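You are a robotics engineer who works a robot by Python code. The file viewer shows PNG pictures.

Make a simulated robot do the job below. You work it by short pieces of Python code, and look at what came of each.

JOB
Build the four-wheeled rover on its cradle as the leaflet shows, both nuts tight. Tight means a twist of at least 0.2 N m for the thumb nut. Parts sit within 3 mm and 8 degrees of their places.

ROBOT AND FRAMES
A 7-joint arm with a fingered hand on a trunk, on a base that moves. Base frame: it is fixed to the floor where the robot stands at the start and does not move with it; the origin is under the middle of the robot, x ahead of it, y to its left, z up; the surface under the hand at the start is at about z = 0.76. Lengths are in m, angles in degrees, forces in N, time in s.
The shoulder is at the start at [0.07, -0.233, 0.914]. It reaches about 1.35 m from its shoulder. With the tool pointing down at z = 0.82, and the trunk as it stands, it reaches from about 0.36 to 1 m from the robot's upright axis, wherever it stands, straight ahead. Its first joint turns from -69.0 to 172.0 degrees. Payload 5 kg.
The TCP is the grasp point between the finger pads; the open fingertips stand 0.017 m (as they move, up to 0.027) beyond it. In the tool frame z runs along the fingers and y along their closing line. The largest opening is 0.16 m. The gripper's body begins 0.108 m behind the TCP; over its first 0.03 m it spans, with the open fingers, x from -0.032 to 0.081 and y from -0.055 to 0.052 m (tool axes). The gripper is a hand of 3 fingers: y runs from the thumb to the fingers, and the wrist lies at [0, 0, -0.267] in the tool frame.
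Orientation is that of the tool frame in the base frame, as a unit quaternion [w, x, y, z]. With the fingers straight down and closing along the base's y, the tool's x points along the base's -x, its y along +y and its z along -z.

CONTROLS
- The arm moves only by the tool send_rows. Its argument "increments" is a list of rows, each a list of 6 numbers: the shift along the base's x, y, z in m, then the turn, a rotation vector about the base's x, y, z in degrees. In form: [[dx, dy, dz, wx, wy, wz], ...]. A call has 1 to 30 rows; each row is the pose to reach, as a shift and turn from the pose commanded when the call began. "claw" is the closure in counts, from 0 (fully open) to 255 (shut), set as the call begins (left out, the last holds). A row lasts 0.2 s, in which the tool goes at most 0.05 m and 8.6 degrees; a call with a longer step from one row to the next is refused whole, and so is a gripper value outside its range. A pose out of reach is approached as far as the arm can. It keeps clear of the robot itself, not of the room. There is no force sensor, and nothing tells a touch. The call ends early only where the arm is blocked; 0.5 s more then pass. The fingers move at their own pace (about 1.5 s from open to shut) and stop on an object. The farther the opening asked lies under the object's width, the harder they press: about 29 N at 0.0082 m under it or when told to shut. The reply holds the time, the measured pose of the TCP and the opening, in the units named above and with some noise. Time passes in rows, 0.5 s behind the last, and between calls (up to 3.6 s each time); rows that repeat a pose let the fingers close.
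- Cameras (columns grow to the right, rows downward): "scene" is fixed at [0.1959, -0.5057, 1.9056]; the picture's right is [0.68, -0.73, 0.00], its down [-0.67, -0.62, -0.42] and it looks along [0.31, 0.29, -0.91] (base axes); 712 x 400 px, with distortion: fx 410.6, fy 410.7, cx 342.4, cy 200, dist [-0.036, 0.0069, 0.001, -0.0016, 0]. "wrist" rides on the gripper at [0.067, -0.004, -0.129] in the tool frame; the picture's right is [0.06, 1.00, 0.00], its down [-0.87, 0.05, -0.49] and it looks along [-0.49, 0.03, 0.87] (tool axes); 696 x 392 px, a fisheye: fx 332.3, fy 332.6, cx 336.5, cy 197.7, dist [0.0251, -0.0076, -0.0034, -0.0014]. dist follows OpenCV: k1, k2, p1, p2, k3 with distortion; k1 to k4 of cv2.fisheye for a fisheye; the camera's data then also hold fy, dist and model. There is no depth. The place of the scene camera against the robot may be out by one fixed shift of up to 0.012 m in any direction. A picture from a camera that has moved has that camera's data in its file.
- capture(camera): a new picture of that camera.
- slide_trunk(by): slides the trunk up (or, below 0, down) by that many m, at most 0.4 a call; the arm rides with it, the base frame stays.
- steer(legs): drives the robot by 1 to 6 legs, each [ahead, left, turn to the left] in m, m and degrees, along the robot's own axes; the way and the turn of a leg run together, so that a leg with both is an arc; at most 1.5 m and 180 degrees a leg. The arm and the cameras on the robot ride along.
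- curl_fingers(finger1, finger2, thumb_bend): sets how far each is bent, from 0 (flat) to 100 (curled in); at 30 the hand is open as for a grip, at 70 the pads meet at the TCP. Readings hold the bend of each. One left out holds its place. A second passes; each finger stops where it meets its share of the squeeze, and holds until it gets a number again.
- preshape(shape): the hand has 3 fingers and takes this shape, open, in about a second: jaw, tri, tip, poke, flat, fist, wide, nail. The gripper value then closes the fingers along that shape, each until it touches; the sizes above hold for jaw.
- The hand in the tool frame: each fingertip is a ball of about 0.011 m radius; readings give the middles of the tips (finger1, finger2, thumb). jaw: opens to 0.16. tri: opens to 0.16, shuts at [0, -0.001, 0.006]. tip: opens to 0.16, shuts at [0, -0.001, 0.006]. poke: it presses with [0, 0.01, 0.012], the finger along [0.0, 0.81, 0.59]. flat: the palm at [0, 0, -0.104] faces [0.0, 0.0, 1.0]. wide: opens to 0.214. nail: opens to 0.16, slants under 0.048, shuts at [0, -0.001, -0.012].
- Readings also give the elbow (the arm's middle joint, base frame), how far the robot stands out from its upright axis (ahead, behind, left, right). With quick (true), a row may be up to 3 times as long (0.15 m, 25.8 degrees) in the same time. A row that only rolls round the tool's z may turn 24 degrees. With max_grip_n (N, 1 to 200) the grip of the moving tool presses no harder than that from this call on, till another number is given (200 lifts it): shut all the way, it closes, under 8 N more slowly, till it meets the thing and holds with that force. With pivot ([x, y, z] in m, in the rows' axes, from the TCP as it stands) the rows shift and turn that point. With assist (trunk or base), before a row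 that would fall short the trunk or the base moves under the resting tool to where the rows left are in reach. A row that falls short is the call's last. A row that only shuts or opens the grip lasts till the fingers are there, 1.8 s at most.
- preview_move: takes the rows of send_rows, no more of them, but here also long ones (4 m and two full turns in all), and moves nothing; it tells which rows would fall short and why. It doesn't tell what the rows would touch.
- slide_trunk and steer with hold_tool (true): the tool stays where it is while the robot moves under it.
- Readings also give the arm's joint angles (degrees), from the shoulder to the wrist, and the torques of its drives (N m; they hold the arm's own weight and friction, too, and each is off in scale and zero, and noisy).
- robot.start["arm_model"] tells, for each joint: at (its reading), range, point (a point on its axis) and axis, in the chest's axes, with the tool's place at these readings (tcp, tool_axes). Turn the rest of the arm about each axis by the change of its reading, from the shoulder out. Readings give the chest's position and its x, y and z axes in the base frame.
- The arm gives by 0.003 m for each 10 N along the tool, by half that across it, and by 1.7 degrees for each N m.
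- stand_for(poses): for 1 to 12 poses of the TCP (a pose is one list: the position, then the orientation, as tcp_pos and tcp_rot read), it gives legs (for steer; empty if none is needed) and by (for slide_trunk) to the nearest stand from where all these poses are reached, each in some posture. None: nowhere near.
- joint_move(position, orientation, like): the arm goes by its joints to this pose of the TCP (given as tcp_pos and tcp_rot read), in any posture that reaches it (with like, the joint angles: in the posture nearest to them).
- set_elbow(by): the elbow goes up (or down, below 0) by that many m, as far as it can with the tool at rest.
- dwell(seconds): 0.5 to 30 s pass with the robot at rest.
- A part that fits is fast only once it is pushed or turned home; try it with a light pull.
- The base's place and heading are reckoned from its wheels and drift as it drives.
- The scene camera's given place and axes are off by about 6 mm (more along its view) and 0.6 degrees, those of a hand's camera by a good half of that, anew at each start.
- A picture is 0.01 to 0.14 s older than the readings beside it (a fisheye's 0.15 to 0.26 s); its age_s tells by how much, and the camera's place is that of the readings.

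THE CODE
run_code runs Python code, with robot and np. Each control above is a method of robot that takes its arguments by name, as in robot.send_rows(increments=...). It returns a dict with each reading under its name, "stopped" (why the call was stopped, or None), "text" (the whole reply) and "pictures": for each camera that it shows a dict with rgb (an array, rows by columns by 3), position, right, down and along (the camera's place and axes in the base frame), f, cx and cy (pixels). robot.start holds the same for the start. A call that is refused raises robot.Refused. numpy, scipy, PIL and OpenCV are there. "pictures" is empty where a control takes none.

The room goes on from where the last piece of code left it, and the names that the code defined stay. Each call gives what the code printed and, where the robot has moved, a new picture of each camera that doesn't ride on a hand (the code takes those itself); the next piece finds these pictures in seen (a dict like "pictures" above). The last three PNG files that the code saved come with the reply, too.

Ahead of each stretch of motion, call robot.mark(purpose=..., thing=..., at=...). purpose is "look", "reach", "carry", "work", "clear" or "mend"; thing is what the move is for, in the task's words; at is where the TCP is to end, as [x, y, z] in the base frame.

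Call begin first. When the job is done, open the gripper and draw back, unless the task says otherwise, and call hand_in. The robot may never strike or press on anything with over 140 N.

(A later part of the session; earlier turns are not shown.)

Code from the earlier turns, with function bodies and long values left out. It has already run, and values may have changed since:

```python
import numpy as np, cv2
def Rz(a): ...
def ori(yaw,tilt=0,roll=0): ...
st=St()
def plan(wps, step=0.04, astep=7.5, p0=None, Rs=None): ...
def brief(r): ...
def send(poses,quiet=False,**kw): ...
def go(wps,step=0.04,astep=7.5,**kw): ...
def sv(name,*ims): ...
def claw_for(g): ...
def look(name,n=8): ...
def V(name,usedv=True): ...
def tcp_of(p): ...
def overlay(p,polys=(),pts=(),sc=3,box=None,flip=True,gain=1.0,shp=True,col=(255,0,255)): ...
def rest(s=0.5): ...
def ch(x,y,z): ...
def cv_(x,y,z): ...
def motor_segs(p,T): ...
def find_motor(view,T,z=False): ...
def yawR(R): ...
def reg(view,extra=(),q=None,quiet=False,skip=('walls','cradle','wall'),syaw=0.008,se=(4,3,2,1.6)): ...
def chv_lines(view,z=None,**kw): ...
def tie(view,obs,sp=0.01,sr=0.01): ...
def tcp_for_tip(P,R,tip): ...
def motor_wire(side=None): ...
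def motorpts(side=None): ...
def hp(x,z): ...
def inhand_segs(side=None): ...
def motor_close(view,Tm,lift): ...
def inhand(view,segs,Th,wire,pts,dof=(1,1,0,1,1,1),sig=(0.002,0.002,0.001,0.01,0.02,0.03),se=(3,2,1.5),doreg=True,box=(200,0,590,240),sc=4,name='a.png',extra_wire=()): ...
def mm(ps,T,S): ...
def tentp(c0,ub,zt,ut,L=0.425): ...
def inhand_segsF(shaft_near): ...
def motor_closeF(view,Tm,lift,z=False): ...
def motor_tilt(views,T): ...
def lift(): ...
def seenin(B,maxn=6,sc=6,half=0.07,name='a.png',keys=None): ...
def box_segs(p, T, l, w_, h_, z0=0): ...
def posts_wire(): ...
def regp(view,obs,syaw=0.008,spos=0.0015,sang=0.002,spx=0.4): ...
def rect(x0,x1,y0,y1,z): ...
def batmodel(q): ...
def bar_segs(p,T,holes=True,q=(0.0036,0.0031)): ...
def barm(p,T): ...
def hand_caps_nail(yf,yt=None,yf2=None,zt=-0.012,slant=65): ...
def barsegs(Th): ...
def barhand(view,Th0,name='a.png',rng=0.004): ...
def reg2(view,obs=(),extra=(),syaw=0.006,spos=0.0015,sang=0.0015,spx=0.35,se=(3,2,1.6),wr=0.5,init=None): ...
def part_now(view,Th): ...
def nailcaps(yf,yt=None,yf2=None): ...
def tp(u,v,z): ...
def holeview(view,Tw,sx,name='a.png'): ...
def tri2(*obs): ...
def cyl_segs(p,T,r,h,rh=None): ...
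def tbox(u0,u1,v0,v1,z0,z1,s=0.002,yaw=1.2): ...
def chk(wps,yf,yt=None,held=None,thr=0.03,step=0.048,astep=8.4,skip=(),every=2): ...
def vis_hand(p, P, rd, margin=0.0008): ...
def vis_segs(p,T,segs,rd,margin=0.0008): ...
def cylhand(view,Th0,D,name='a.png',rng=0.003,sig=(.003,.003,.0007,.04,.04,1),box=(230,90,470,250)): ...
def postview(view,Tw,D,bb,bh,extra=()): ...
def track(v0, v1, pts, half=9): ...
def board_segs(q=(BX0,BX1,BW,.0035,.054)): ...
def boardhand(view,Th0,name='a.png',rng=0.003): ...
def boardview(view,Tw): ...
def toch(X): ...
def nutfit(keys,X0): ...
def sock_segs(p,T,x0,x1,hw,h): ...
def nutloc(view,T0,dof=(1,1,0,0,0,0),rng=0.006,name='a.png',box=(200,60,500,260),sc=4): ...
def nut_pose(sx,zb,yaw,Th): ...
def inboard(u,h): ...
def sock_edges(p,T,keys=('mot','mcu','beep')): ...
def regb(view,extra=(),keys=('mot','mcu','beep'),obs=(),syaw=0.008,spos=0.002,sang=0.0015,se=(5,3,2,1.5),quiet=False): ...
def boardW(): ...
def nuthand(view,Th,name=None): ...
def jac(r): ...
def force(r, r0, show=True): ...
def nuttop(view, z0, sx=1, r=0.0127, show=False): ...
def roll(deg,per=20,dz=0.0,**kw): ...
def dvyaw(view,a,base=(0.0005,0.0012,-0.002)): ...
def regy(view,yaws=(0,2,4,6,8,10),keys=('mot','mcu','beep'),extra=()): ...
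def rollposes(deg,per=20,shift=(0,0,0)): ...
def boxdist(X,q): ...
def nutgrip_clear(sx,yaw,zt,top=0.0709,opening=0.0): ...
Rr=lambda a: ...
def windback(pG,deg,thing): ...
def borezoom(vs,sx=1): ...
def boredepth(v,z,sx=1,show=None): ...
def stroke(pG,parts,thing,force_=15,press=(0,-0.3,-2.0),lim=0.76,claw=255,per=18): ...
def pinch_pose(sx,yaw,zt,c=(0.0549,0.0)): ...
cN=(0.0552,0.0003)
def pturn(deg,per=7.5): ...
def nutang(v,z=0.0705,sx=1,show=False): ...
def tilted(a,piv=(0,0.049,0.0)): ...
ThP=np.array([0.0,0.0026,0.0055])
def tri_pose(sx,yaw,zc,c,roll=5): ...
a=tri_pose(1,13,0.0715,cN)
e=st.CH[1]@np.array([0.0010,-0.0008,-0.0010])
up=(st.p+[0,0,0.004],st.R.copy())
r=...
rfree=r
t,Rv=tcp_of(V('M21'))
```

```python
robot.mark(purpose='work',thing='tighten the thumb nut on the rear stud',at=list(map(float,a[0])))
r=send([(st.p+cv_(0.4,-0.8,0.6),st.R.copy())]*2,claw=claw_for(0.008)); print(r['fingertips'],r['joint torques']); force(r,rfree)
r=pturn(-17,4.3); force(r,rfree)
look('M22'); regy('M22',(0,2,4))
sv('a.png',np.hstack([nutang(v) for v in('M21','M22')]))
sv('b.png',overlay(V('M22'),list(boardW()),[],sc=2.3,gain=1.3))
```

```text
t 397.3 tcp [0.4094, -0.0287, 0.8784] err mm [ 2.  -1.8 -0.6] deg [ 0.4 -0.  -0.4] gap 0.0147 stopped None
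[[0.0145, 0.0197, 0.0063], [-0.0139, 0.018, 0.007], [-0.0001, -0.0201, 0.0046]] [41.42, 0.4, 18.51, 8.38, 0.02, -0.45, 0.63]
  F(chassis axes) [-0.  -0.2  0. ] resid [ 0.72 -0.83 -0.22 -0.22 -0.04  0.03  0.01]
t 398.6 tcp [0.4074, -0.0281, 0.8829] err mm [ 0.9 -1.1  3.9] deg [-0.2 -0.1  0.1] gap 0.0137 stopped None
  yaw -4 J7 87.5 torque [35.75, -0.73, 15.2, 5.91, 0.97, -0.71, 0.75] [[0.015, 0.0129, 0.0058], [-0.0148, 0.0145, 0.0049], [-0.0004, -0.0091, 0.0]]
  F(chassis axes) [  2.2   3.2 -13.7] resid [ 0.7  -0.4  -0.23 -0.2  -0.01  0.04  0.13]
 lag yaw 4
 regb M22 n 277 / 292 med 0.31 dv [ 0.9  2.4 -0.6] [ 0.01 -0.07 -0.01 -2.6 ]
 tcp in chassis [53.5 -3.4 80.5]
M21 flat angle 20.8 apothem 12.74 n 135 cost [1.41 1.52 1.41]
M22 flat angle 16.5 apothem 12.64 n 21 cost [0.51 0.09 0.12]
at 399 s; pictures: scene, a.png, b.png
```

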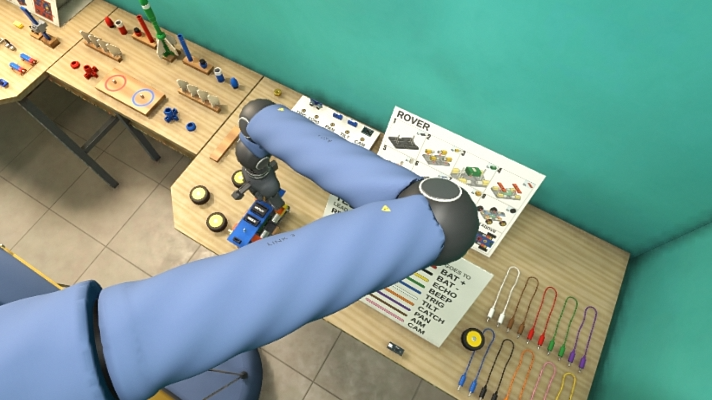

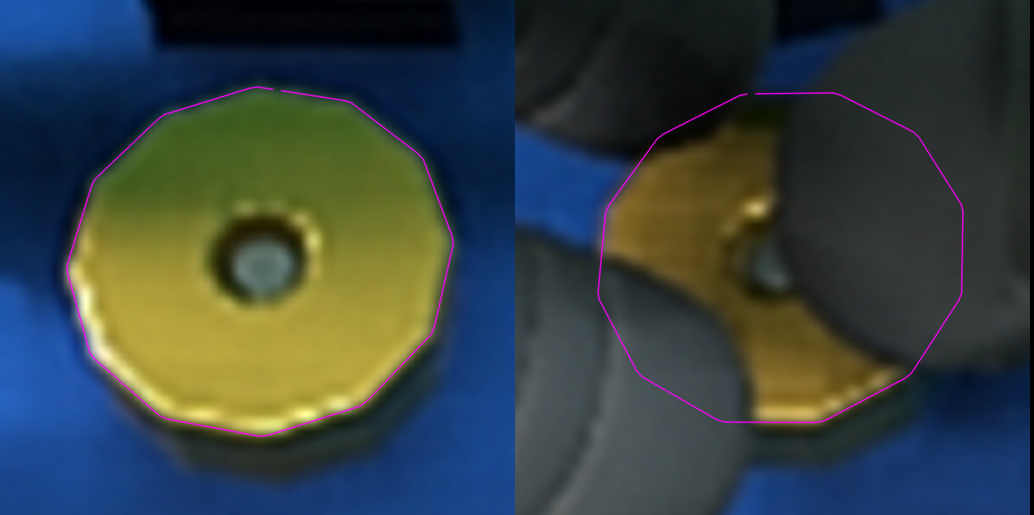

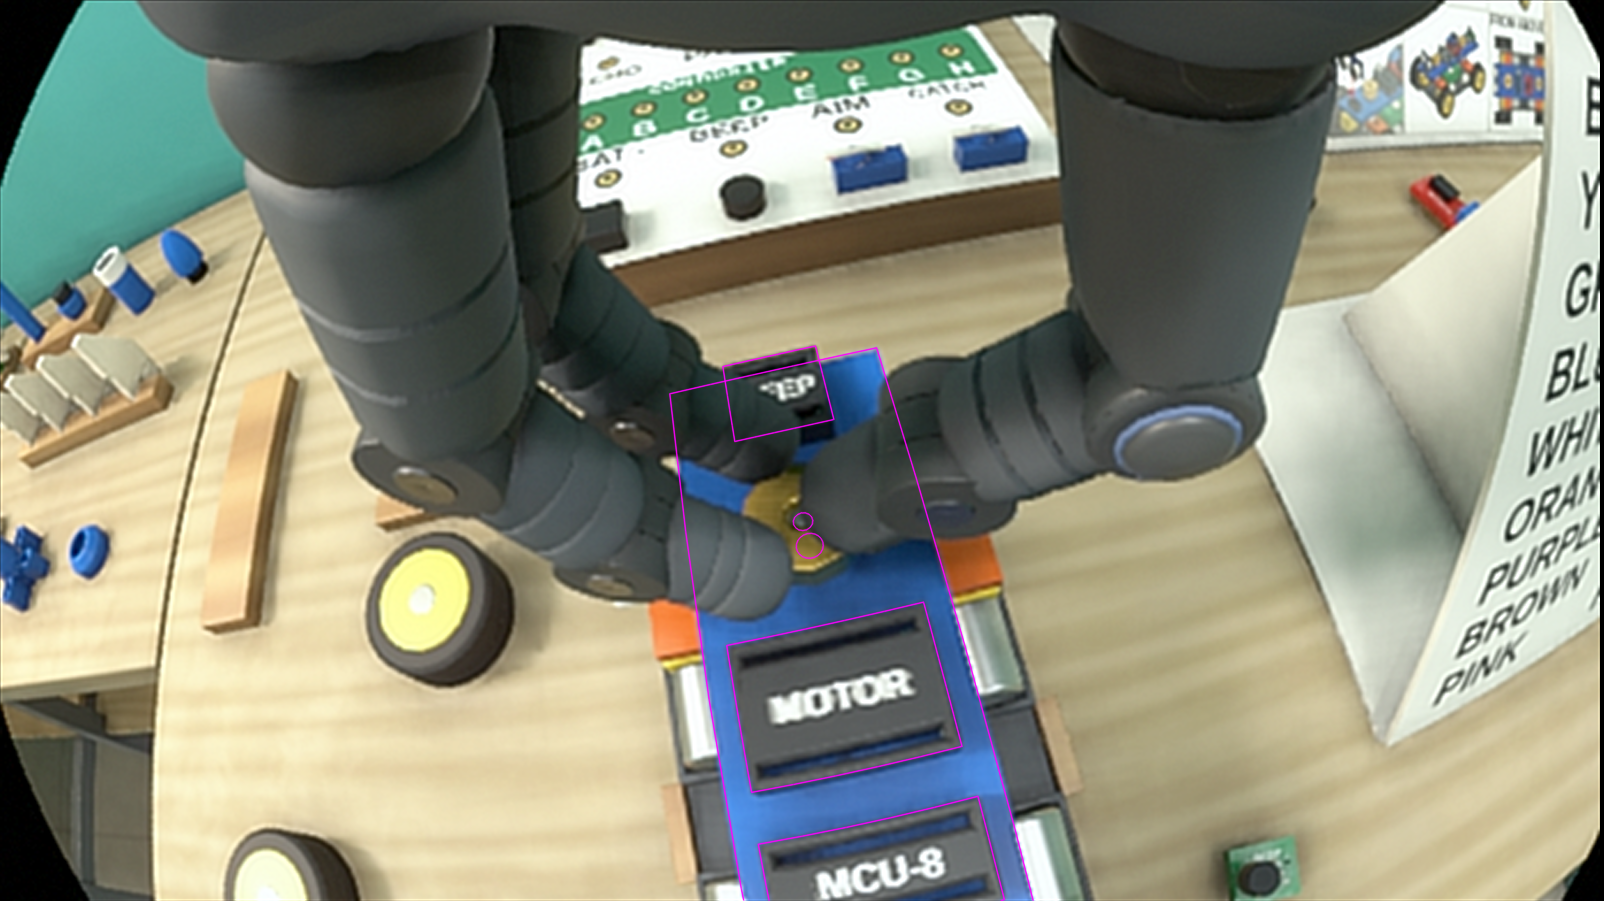

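```python
rs=[robot.capture(camera='scene') for _ in range(6)]
for r in rs: print(r.get('clock'),r.get('joint torques'),r.get('tcp_rot'),r.get('fingertips'))
print(rs[0]['text'])
for l in st.log[-9:]: print(l['clock'],l['joint angles'][6],l['joint torques'],l['finger_gap'])
```

```text
None None None None
None None None None
None None None None
None None None None
None None None None
None None None None
taken
385.1 76.6 [38.67, -4.17, 17.92, 9.43, 1.26, 0.43, 0.73] 0.0276
385.9 76.6 [37.1, -6.39, 18.59, 10.25, 2.91, 0.59, 0.68] 0.0263
388.0 95.7 [38.85, -2.1, 17.88, 8.0, 0.84, -0.39, 0.76] 0.0262
389.8 95.6 [42.84, -0.01, 19.39, 5.78, 0.67, -1.46, 0.59] 0.0189
392.5 67.2 [42.74, 0.17, 18.71, 7.41, -0.21, -0.37, 0.61] 0.0591
395.1 89.1 [42.57, -0.88, 18.94, 8.22, 0.19, -0.49, 0.56] 0.011
396.5 70.2 [40.7, 1.12, 18.79, 8.63, 0.12, -0.47, 0.62] 0.0566
397.3 70.2 [41.42, 0.4, 18.51, 8.38, 0.02, -0.45, 0.63] 0.0147
398.6 87.5 [35.75, -0.73, 15.2, 5.91, 0.97, -0.71, 0.75] 0.0137
at 399 s; pictures: none, as the robot has not moved
```

```python
r=go([(st.p+[0,0,-0.006],None,0.002)]); force(r,rfree); print(r['fingertips'],r['joint torques'])
r=pturn(-15,3.8); force(r,rfree)
look('M23'); regy('M23',(0,2,4))
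sv('a.png',np.hstack([nutang(v) for v in('M22','M23')]))
sv('b.png',overlay(V('M23'),list(boardW()),[],sc=2.3,gain=1.3))
```

```text
t 399.5 tcp [0.4074, -0.0277, 0.8826] err mm [ 0.9 -0.7  9.6] deg [-0.2 -0.1  0.1] gap 0.0147 stopped None
  F(chassis axes) [  5.5   5.9 -30.1] resid [ 0.84 -0.44 -0.06 -0.54 -0.02  0.12  0.05]
[[0.0142, 0.013, 0.003], [-0.0148, 0.0145, 0.0049], [-0.0004, -0.0091, 0.0]] [29.38, -1.73, 11.12, 1.99, 1.74, -1.2, 0.67]
t 400.8 tcp [0.4066, -0.0295, 0.8829] err mm [ 0.9 -2.7  9.9] deg [-0.3 -0.2 -0. ] gap 0.0152 stopped None
  yaw -19 J7 102.9 torque [28.32, 0.54, 10.44, 2.53, 1.33, -1.2, 0.71] [[0.0142, 0.013, 0.003], [-0.0148, 0.0145, 0.0049], [-0.0004, -0.0091, 0.0]]
  F(chassis axes) [  5.1   4.4 -29.8] resid [-0.19  0.83 -0.13  0.28  0.07 -0.03  0.09]
 lag yaw 0
 regb M23 n 279 / 302 med 0.22 dv [ 1.3 -0.3 -1.4] [-0.01 -0.04  0.01  1.38]
 tcp in chassis [52.9 -2.8 79.7]
M22 flat angle 16.5 apothem 12.64 n 21 cost [0.51 0.09 0.12]
M23 flat angle 28.2 apothem 12.6 n 23 cost [0.1 0.1 0.1]
at 401 s; pictures: scene, a.png, b.png
```

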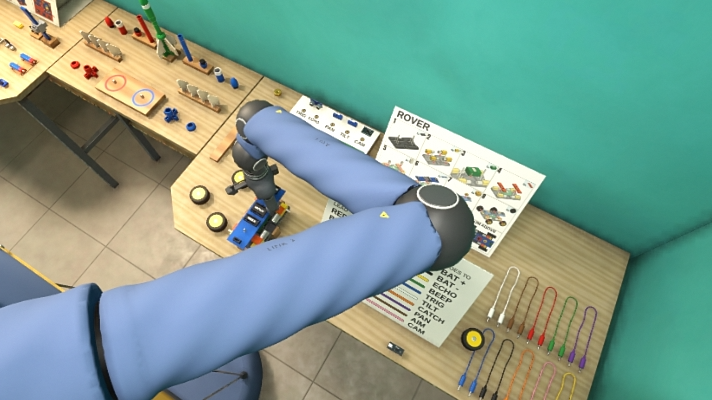

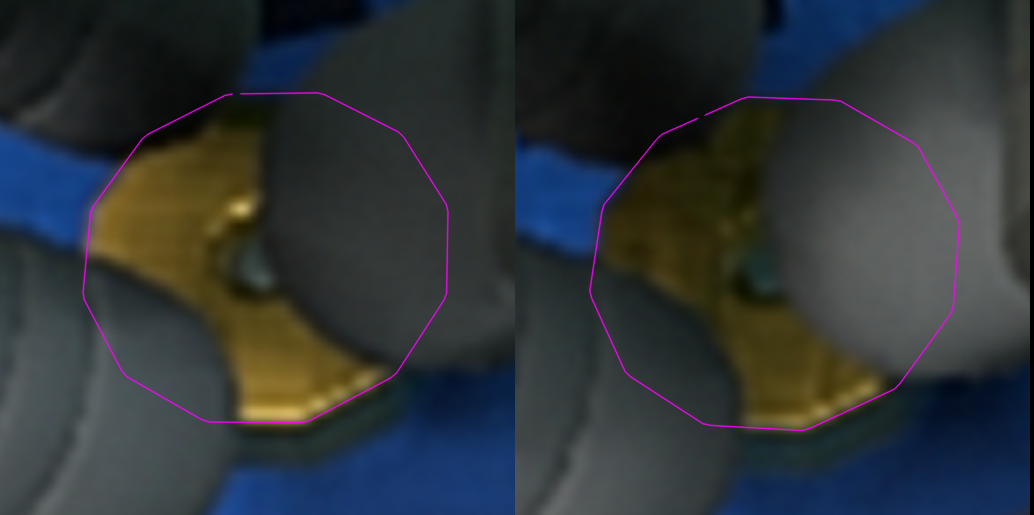

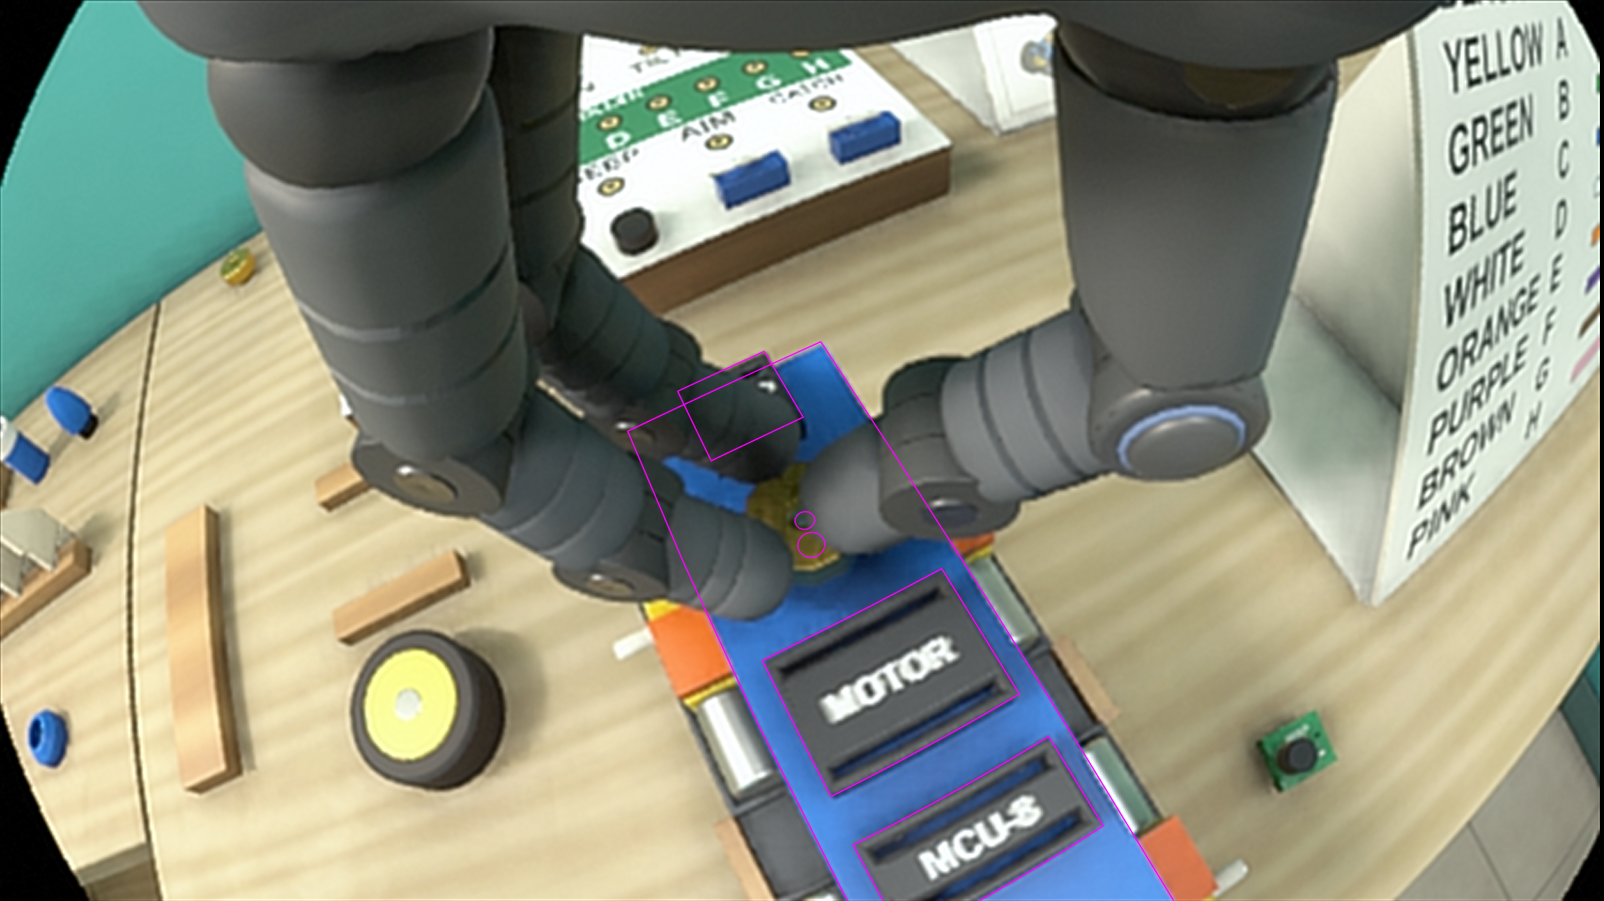

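```python
ims=[]
for i in range(2):
    r=pturn(-22,5.5); force(r,rfree)
    v='M%d'%(24+i); look(v); regy(v,(0,2,4)); ims.append(nutang(v))
    if r['joint torques'][6]>0.95: break
sv('a.png',np.hstack(ims))
sv('b.png',overlay(V(v),list(boardW()),[],sc=2.3,gain=1.3))
```

```text
t 402.0 tcp [0.4068, -0.0279, 0.8836] err mm [ 2.1 -1.7 10.6] deg [-0.3  0.   0.1] gap 0.0152 stopped None
  yaw -41 J7 126.3 torque [28.32, 0.76, 10.93, 3.12, 1.35, -1.02, 0.71] [[0.0142, 0.013, 0.003], [-0.0148, 0.0145, 0.0049], [-0.0004, -0.0091, 0.0]]
  F(chassis axes) [  4.8   4.1 -28.3] resid [-0.76  0.91 -0.04  0.53  0.06 -0.09  0.09]
 lag yaw 4
 regb M24 n 329 / 337 med 0.23 dv [ 0.4 -0.3 -1.3] [-0.01 -0.02  0.    0.33]
 tcp in chassis [52.2 -2.  79.7]
M24 flat angle 0.8 apothem 12.38 n 18 cost [0.62 0.62 0.9 ]
t 403.1 tcp [0.4044, -0.0267, 0.8823] err mm [ 0.4 -1.4  9.3] deg [-0.2  0.2  0.3] gap 0.0152 stopped None
  yaw -63 J7 149.3 torque [29.24, 1.27, 11.27, 3.43, 1.07, -0.96, 0.75] [[0.0142, 0.013, 0.003], [-0.0148, 0.0145, 0.0049], [-0.0004, -0.0091, 0.0]]
  F(chassis axes) [  4.3   2.8 -25.9] resid [-0.82  0.55 -0.09  0.59  0.04 -0.12  0.13]
 lag yaw 2
 regb M25 n 357 / 372 med 0.25 dv [-0.4 -2.9 -2.5] [-0.01 -0.01  0.01  2.36]
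 tcp in chassis [51.7 -1.1 79.4]
M25 flat angle 17.8 apothem 12.6 n 23 cost [0.76 0.36 0.35]
at 403 s; pictures: scene, a.png, b.png
```

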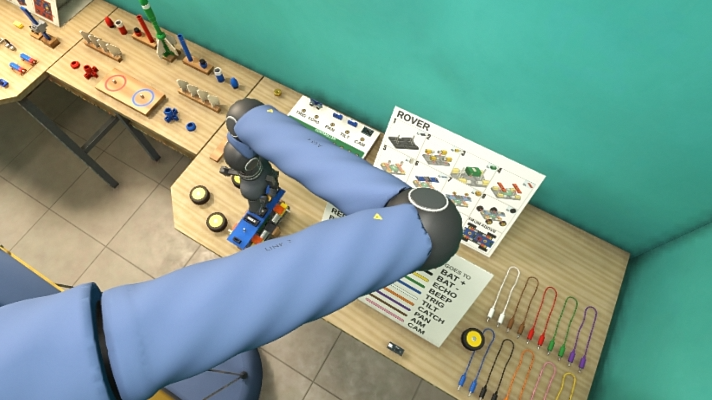

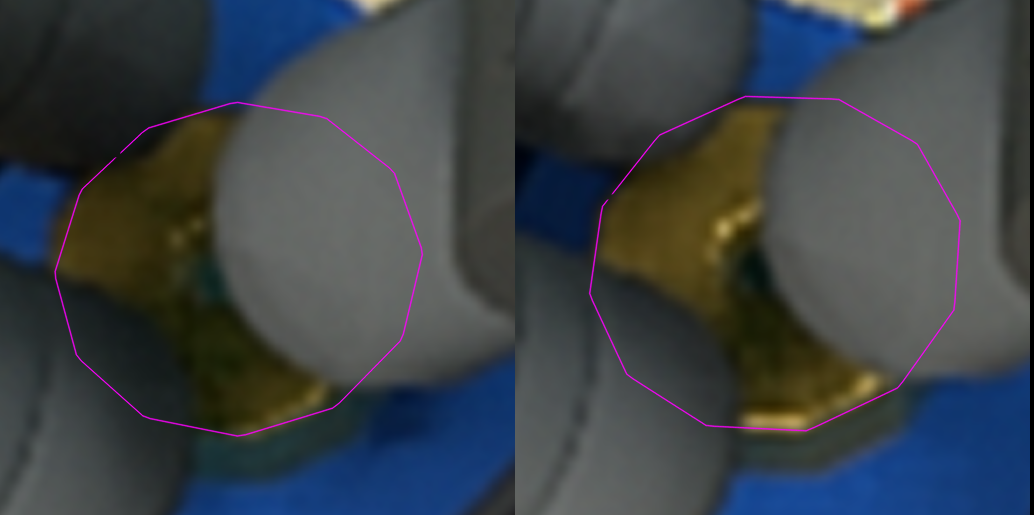

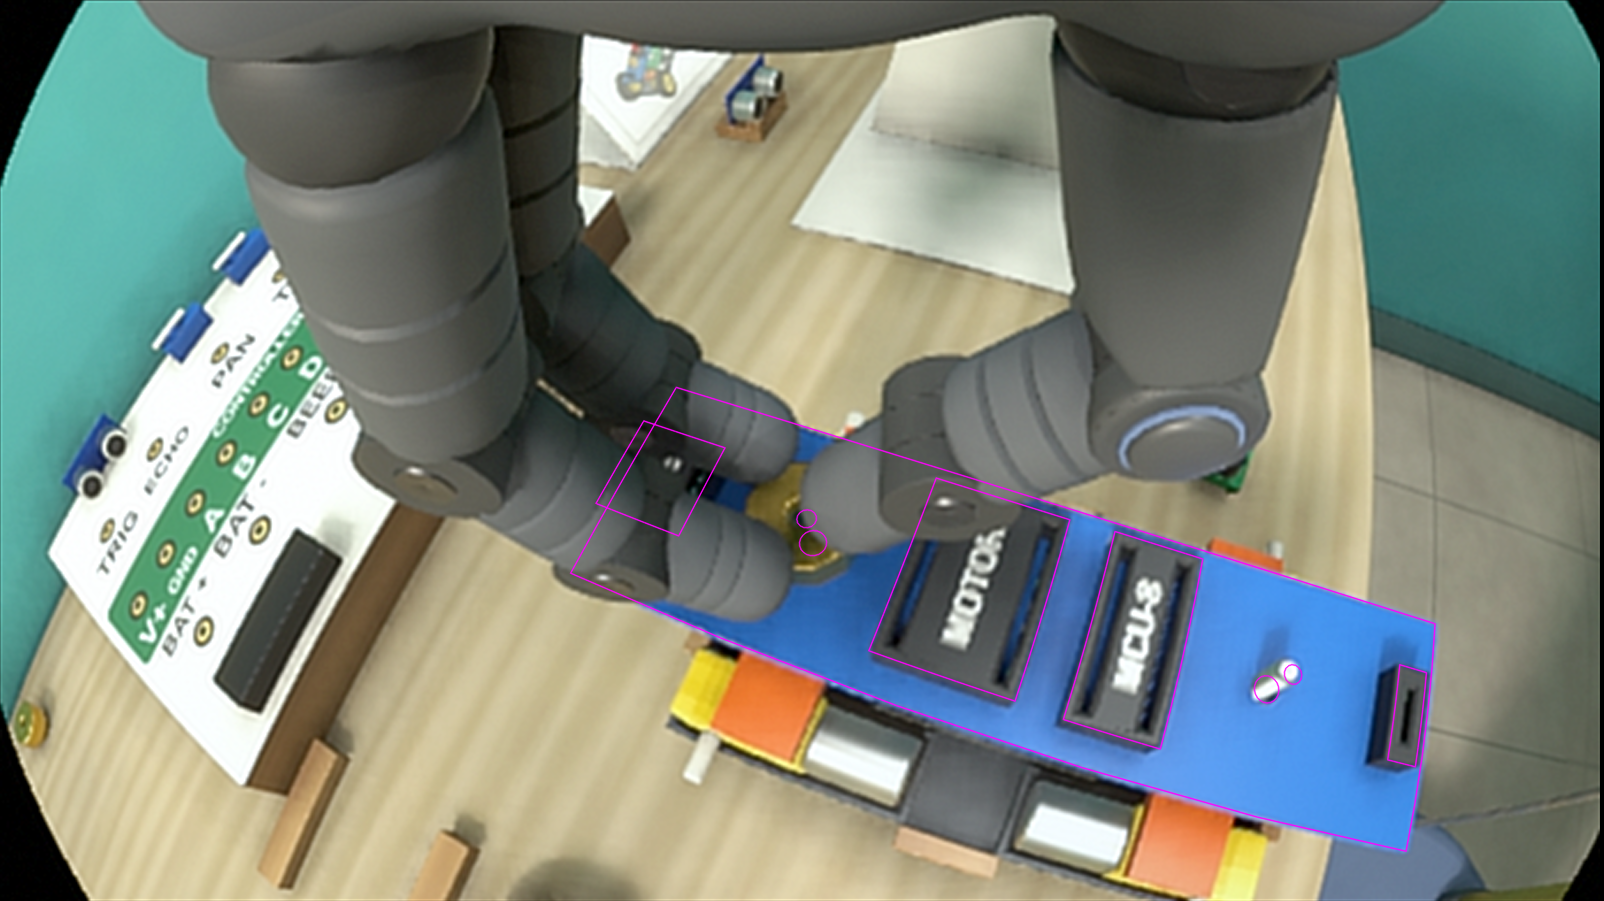

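```python
ThP=np.array([0.0,0.0026,0.0055])
e=st.CH[1]@np.array([0.0012,0.0006,-0.0015])
def presspose(yaw,zc,c=None,sx=1):
    p_,R_=tri_pose(sx,yaw,zc,cN if c is None else c,roll=0); return p_-e,R_
y0=yawR(st.R); y0=-63.0; y1=135
a=presspose(y1,0.0845)
robot.mark(purpose='reach',thing='thumb nut on the rear stud, next stroke',at=list(map(float,presspose(y1,0.078)[0])))
up=np.array([a[0][0],a[0][1],a[0][2]])
P_=[(st.p+[0,0,0.008],st.R.copy()),(st.p+[0,0,0.015],st.R.copy()),(up,ori(y0))]+[(up,ori(y0+(y1-y0)*i/9)) for i in range(1,10)]+[(up,ori(y1))]
r=send(P_); rfree=r; print(r['joint torques'],r['fingertips'])
look('M26'); regy('M26',(0,-2)); t,Rv=tcp_of(V('M26')); print('nut in tool',np.round(Rv.T@(ch(*cN,0.0705)-t)*1000,1))
sv('a.png',nutang('M26')); boredepth('M26',.0705)
```

```text
t 406.2 tcp [0.408, -0.023, 0.8919] err mm [-0.1 -0.2 -0.3] deg [-0.2  0.3 -0.2] gap 0.0072 stopped None
[44.58, -2.9, 17.51, 6.39, -0.39, -0.57, 0.58] [[0.0151, 0.0137, 0.0057], [-0.0143, 0.0158, 0.0071], [-0.0004, -0.0163, 0.0051]]
 lag yaw 0
 regb M26 n 123 / 152 med 0.14 dv [-0.6  1.  -1.2] [ 0.01 -0.   -0.   -0.23]
 tcp in chassis [57.2  1.1 89.8]
nut in tool [-0.4  2.  19.3]
M26 flat angle 16.9 apothem 12.47 n 69 cost [3.27 0.52 0.52]
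M26 bore r 6.57 stud r 4.32 offset px [ 0.23 -1.68] depth mm 1.75
at 406 s; pictures: scene, a.png
```

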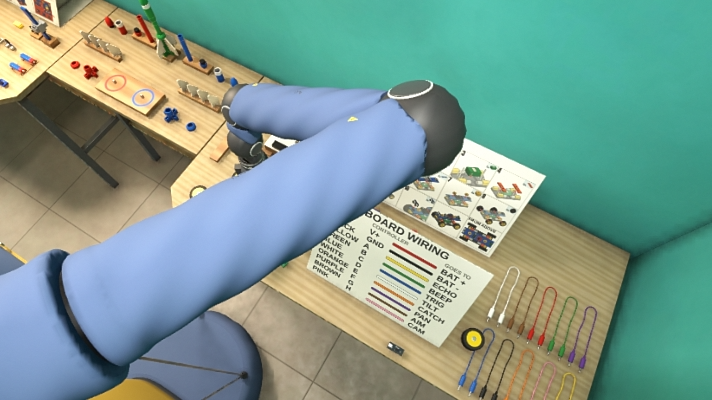

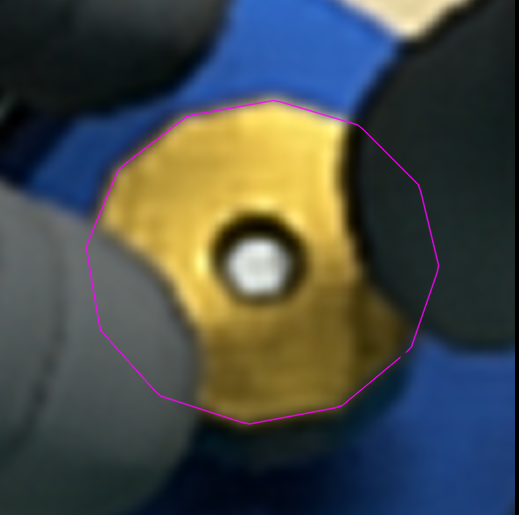

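```python
robot.mark(purpose='work',thing='tighten the thumb nut on the rear stud',at=list(map(float,st.p+[0,0,-0.008])))
r=go([(st.p+[0,0,-0.005],None,0.005),(st.p+[0,0,-0.0175],None,0.0035)]); force(r,rfree); print(r['fingertips'],r['joint torques'])
ims=[]
for i in range(2):
    r=pturn(-44,7.4); force(r,rfree)
    v='M%d'%(27+i); look(v); regy(v,(0,2,4)); ims.append(nutang(v))
    if r['joint torques'][6]>0.88: break
sv('a.png',np.hstack(ims))
sv('b.png',overlay(V(v),list(boardW()),[],sc=2.3,gain=1.3))
```

```text
t 407.6 tcp [0.4089, -0.0219, 0.883] err mm [0.8 0.9 8.3] deg [-0.1  0.3 -0.3] gap 0.0106 stopped None
  F(chassis axes) [  2.4   0.7 -23.5] resid [ 0.41  0.35  0.   -0.48  0.03  0.13  0.  ]
[[0.0154, 0.0148, 0.0063], [-0.0143, 0.0148, 0.006], [0.0001, -0.0158, 0.004]] [34.22, -2.45, 10.39, 2.12, 0.11, -1.02, 0.58]
t 409.3 tcp [0.4119, -0.0267, 0.8785] err mm [ 3.  -2.1  3.8] deg [ 0.3 -0.2 -0.2] gap 0.01 stopped None
  yaw 91 J7 -1.5 torque [39.18, -2.33, 15.9, 6.57, 0.61, -0.38, 0.7] [[0.0145, 0.0136, 0.0064], [-0.0143, 0.0148, 0.006], [0.0005, -0.0162, 0.0044]]
  F(chassis axes) [-0.2  2.7 -8.5] resid [-0.81  2.11  0.24  0.5   0.11 -0.05  0.12]
 lag yaw 0
 regb M27 n 254 / 292 med 0.31 dv [-1.1  1.6 -0.7] [-0.02 -0.06  0.01  1.59]
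 tcp in chassis [57.6  0.7 75.5]
M27 flat angle 23.2 apothem 12.33 n 44 cost [0.67 0.68 0.68]
t 412.1 tcp [0.4121, -0.0251, 0.8781] err mm [3.9 1.3 3.4] deg [ 0.9 -1.1 -0.8] gap 0.0089 stopped None
  yaw 47 J7 41.8 torque [36.21, -1.28, 13.43, 8.51, -1.21, 1.22, -0.06] [[0.0155, 0.017, 0.007], [-0.0154, 0.015, 0.0067], [-0.0001, -0.0184, 0.0045]]
  F(chassis axes) [-6.6 -0.9 -5.5] resid [-1.11  1.68  0.86 -0.27  0.06  0.11 -0.64]
 lag yaw 0
 regb M28 n 292 / 312 med 0.19 dv [ 0.2  1.3 -2.1] [ 0.02 -0.02 -0.01 -1.49]
 tcp in chassis [60.6 -1.5 74. ]
M28 flat angle 13.5 apothem 12.57 n 67 cost [1.15 1.08 1.22]
at 413 s; pictures: scene, a.png, b.png
```

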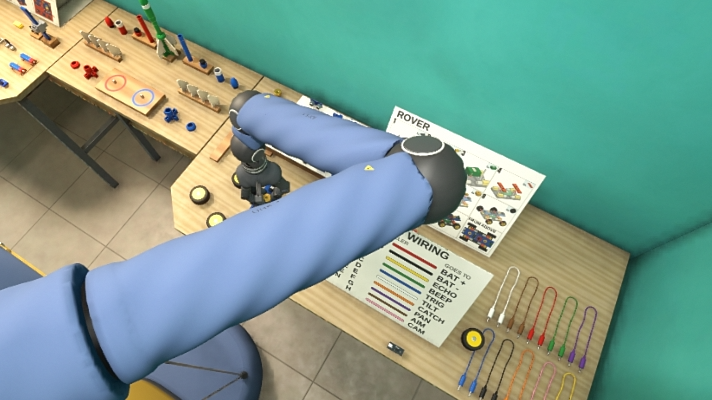

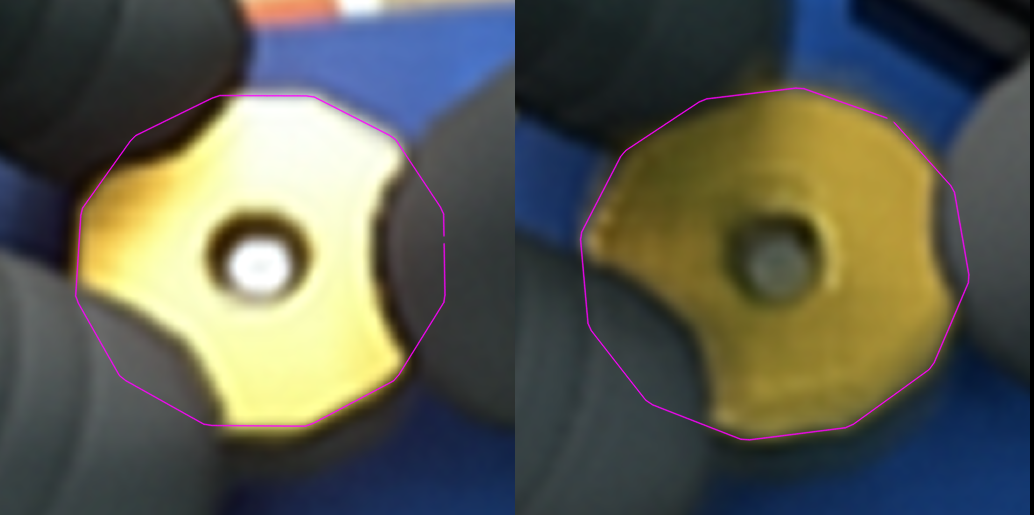

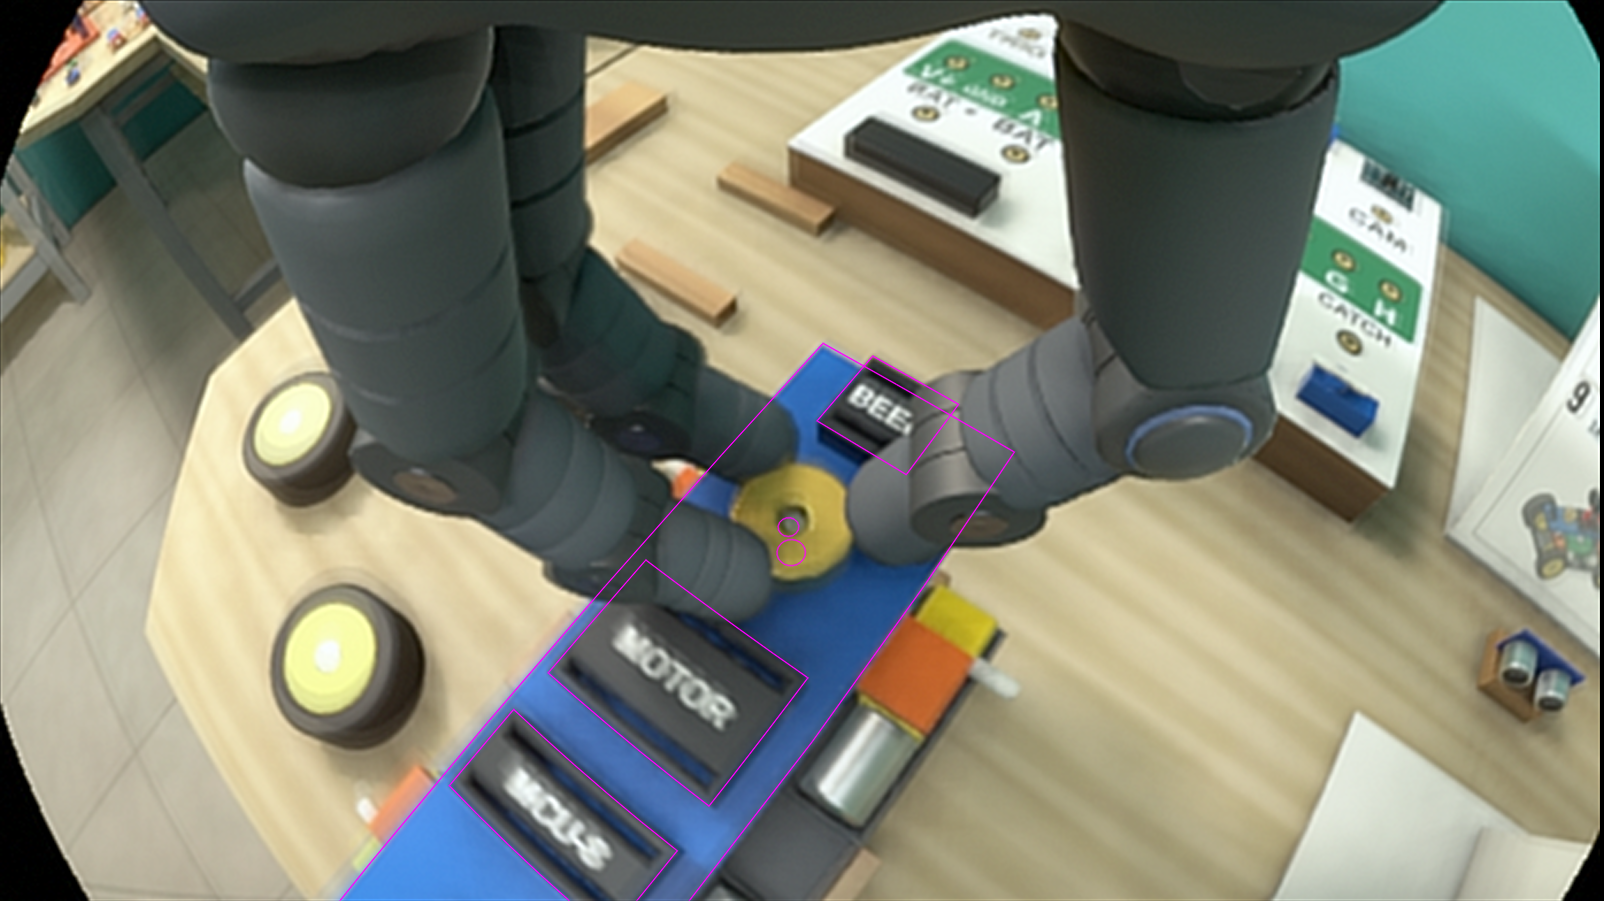

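```python
r=rest(); brief(r); force(r,rfree); print(r['joint torques'],r['fingertips'])
look('M29'); regy('M29',(0,)); t,Rv=tcp_of(V('M29')); print('nut in tool',np.round(Rv.T@(ch(*cN,0.0705)-t)*1000,1))
for X in r['fingertips']: print(np.round(st.CH[1].T@(t+Rv@X-st.CH[0])*1000,1))
sv('a.png',nutang('M29'))
sv('b.png',overlay(V('M29'),list(boardW()),[],sc=2.3,gain=1.3))
```

```text
t 416.8 tcp [0.4124, -0.0257, 0.8761] err mm [4.2 0.7 1.4] deg [ 0.4 -0.4 -0.7] gap 0.0097 stopped None
  F(chassis axes) [-12.5  -4.5  -1.9] resid [-0.8   1.72  0.54 -0.05  0.08  0.07 -0.35]
[34.46, 0.34, 10.63, 11.34, -2.9, 2.43, 0.23] [[0.0155, 0.017, 0.007], [-0.0155, 0.0149, 0.0056], [-0.0001, -0.0184, 0.0045]]
 lag yaw 0
 regb M29 n 298 / 315 med 0.18 dv [ 1.6  0.5 -1.4] [ 0.01 -0.02 -0.01 -1.52]
 tcp in chassis [60.7 -1.5 73.8]
nut in tool [3.7 4.5 3.2]
[38.6  4.7 66.6]
[66.  19.3 68.3]
[ 70.6 -17.1  69.3]
M29 flat angle 11.7 apothem 12.49 n 66 cost [0.29 0.29 0.29]
at 417 s; pictures: scene, a.png, b.png
```

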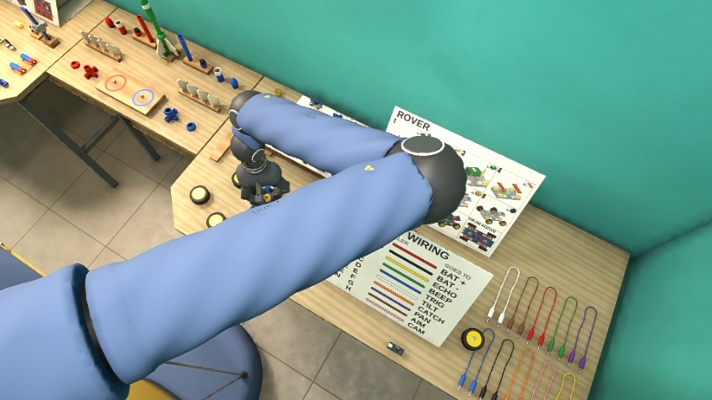

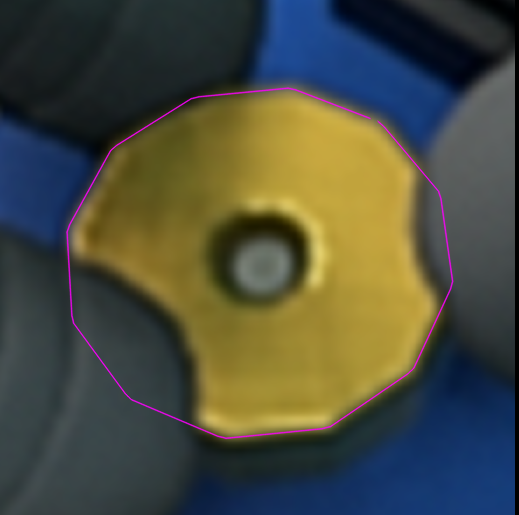

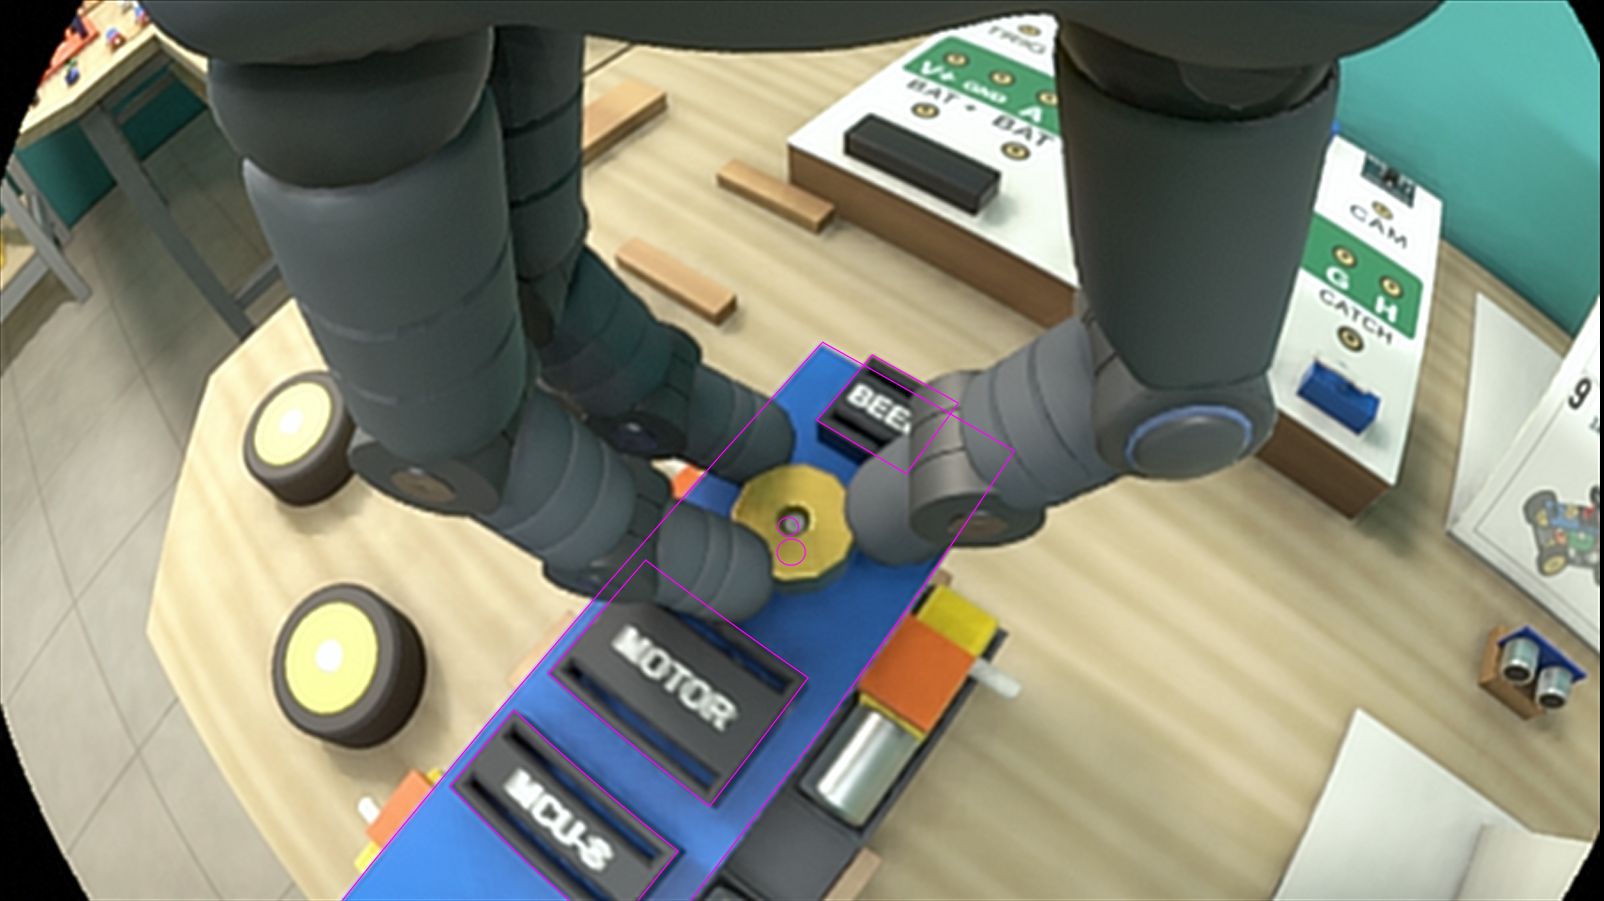

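```python
ims=[]
for i,d in enumerate((-20,-16)):
    if i==0: st_up=np.array([0,0,0.002])
    c=st.p+st.R@ThP; n=4; P_=[]
    for k in range(1,n+1):
        Q=Rz(d*k/n); P_.append((c+Q@(st.p-c)+(st_up*k/n if i==0 else 0),Q@st.R))
    r=send(P_); print('  yaw',round(yawR(st.R)),r['joint torques'],r['fingertips']); force(r,rfree)
    v='M%d'%(30+i); look(v); regy(v,(0,2,4)); ims.append(nutang(v)); t,Rv=tcp_of(V(v))
    print([np.round(st.CH[1].T@(t+Rv@X-st.CH[0])*1000,1) for X in r['fingertips']])
sv('a.png',np.hstack(ims))
sv('b.png',overlay(V(v),list(boardW()),[],sc=2.3,gain=1.3))
```

```text
t 422.2 tcp [0.4107, -0.0278, 0.8777] err mm [ 3.2 -0.8  1. ] deg [ 0.2 -0.5 -0.4] gap 0.0097 stopped None
  yaw 27 [37.13, -1.76, 14.97, 10.07, -0.45, 0.93, 0.48] [[0.0147, 0.0157, 0.0072], [-0.0155, 0.0149, 0.0056], [-0.0002, -0.0192, 0.0054]]
  F(chassis axes) [-6.   1.  -3.3] resid [-1.78  2.42  0.51  0.89  0.12 -0.13 -0.1 ]
 lag yaw 0
 regb M30 n 264 / 289 med 0.3 dv [ 0.9  1.4 -1.6] [ 0.03 -0.06 -0.01 -0.88]
 tcp in chassis [57.7 -3.7 74.9]
M30 flat angle 16.4 apothem 12.61 n 63 cost [0.72 0.72 0.72]
[array([39.9,  8.2, 67.6]), array([69.5, 14.4, 69.5]), array([ 62.4, -22.3,  69.5])]
t 425.6 tcp [0.4067, -0.0272, 0.8765] err mm [-0.1 -0.  -0.2] deg [0.1 0.2 0. ] gap 0.0091 stopped None
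  yaw 11 [37.78, -1.49, 15.83, 9.58, 0.01, 0.6, 0.56] [[0.0147, 0.0157, 0.0072], [-0.0155, 0.0159, 0.007], [-0.0002, -0.0192, 0.0054]]
  F(chassis axes) [-4.5  1.9 -3.6] resid [-1.98  3.11  0.59  1.04  0.16 -0.13 -0.02]
 lag yaw 0
 regb M31 n 258 / 295 med 0.31 dv [ 0.9 -0.3 -0.5] [ 0.01 -0.07 -0.01 -1.  ]
 tcp in chassis [55.  -4.5 74.5]
M31 flat angle 1.8 apothem 12.69 n 56 cost [0.91 0.93 0.91]
[array([40.9, 11.8, 67.4]), array([71.1, 10.7, 67.4]), array([ 54.3, -23.7,  69.2])]
at 426 s; pictures: scene, a.png, b.png
```

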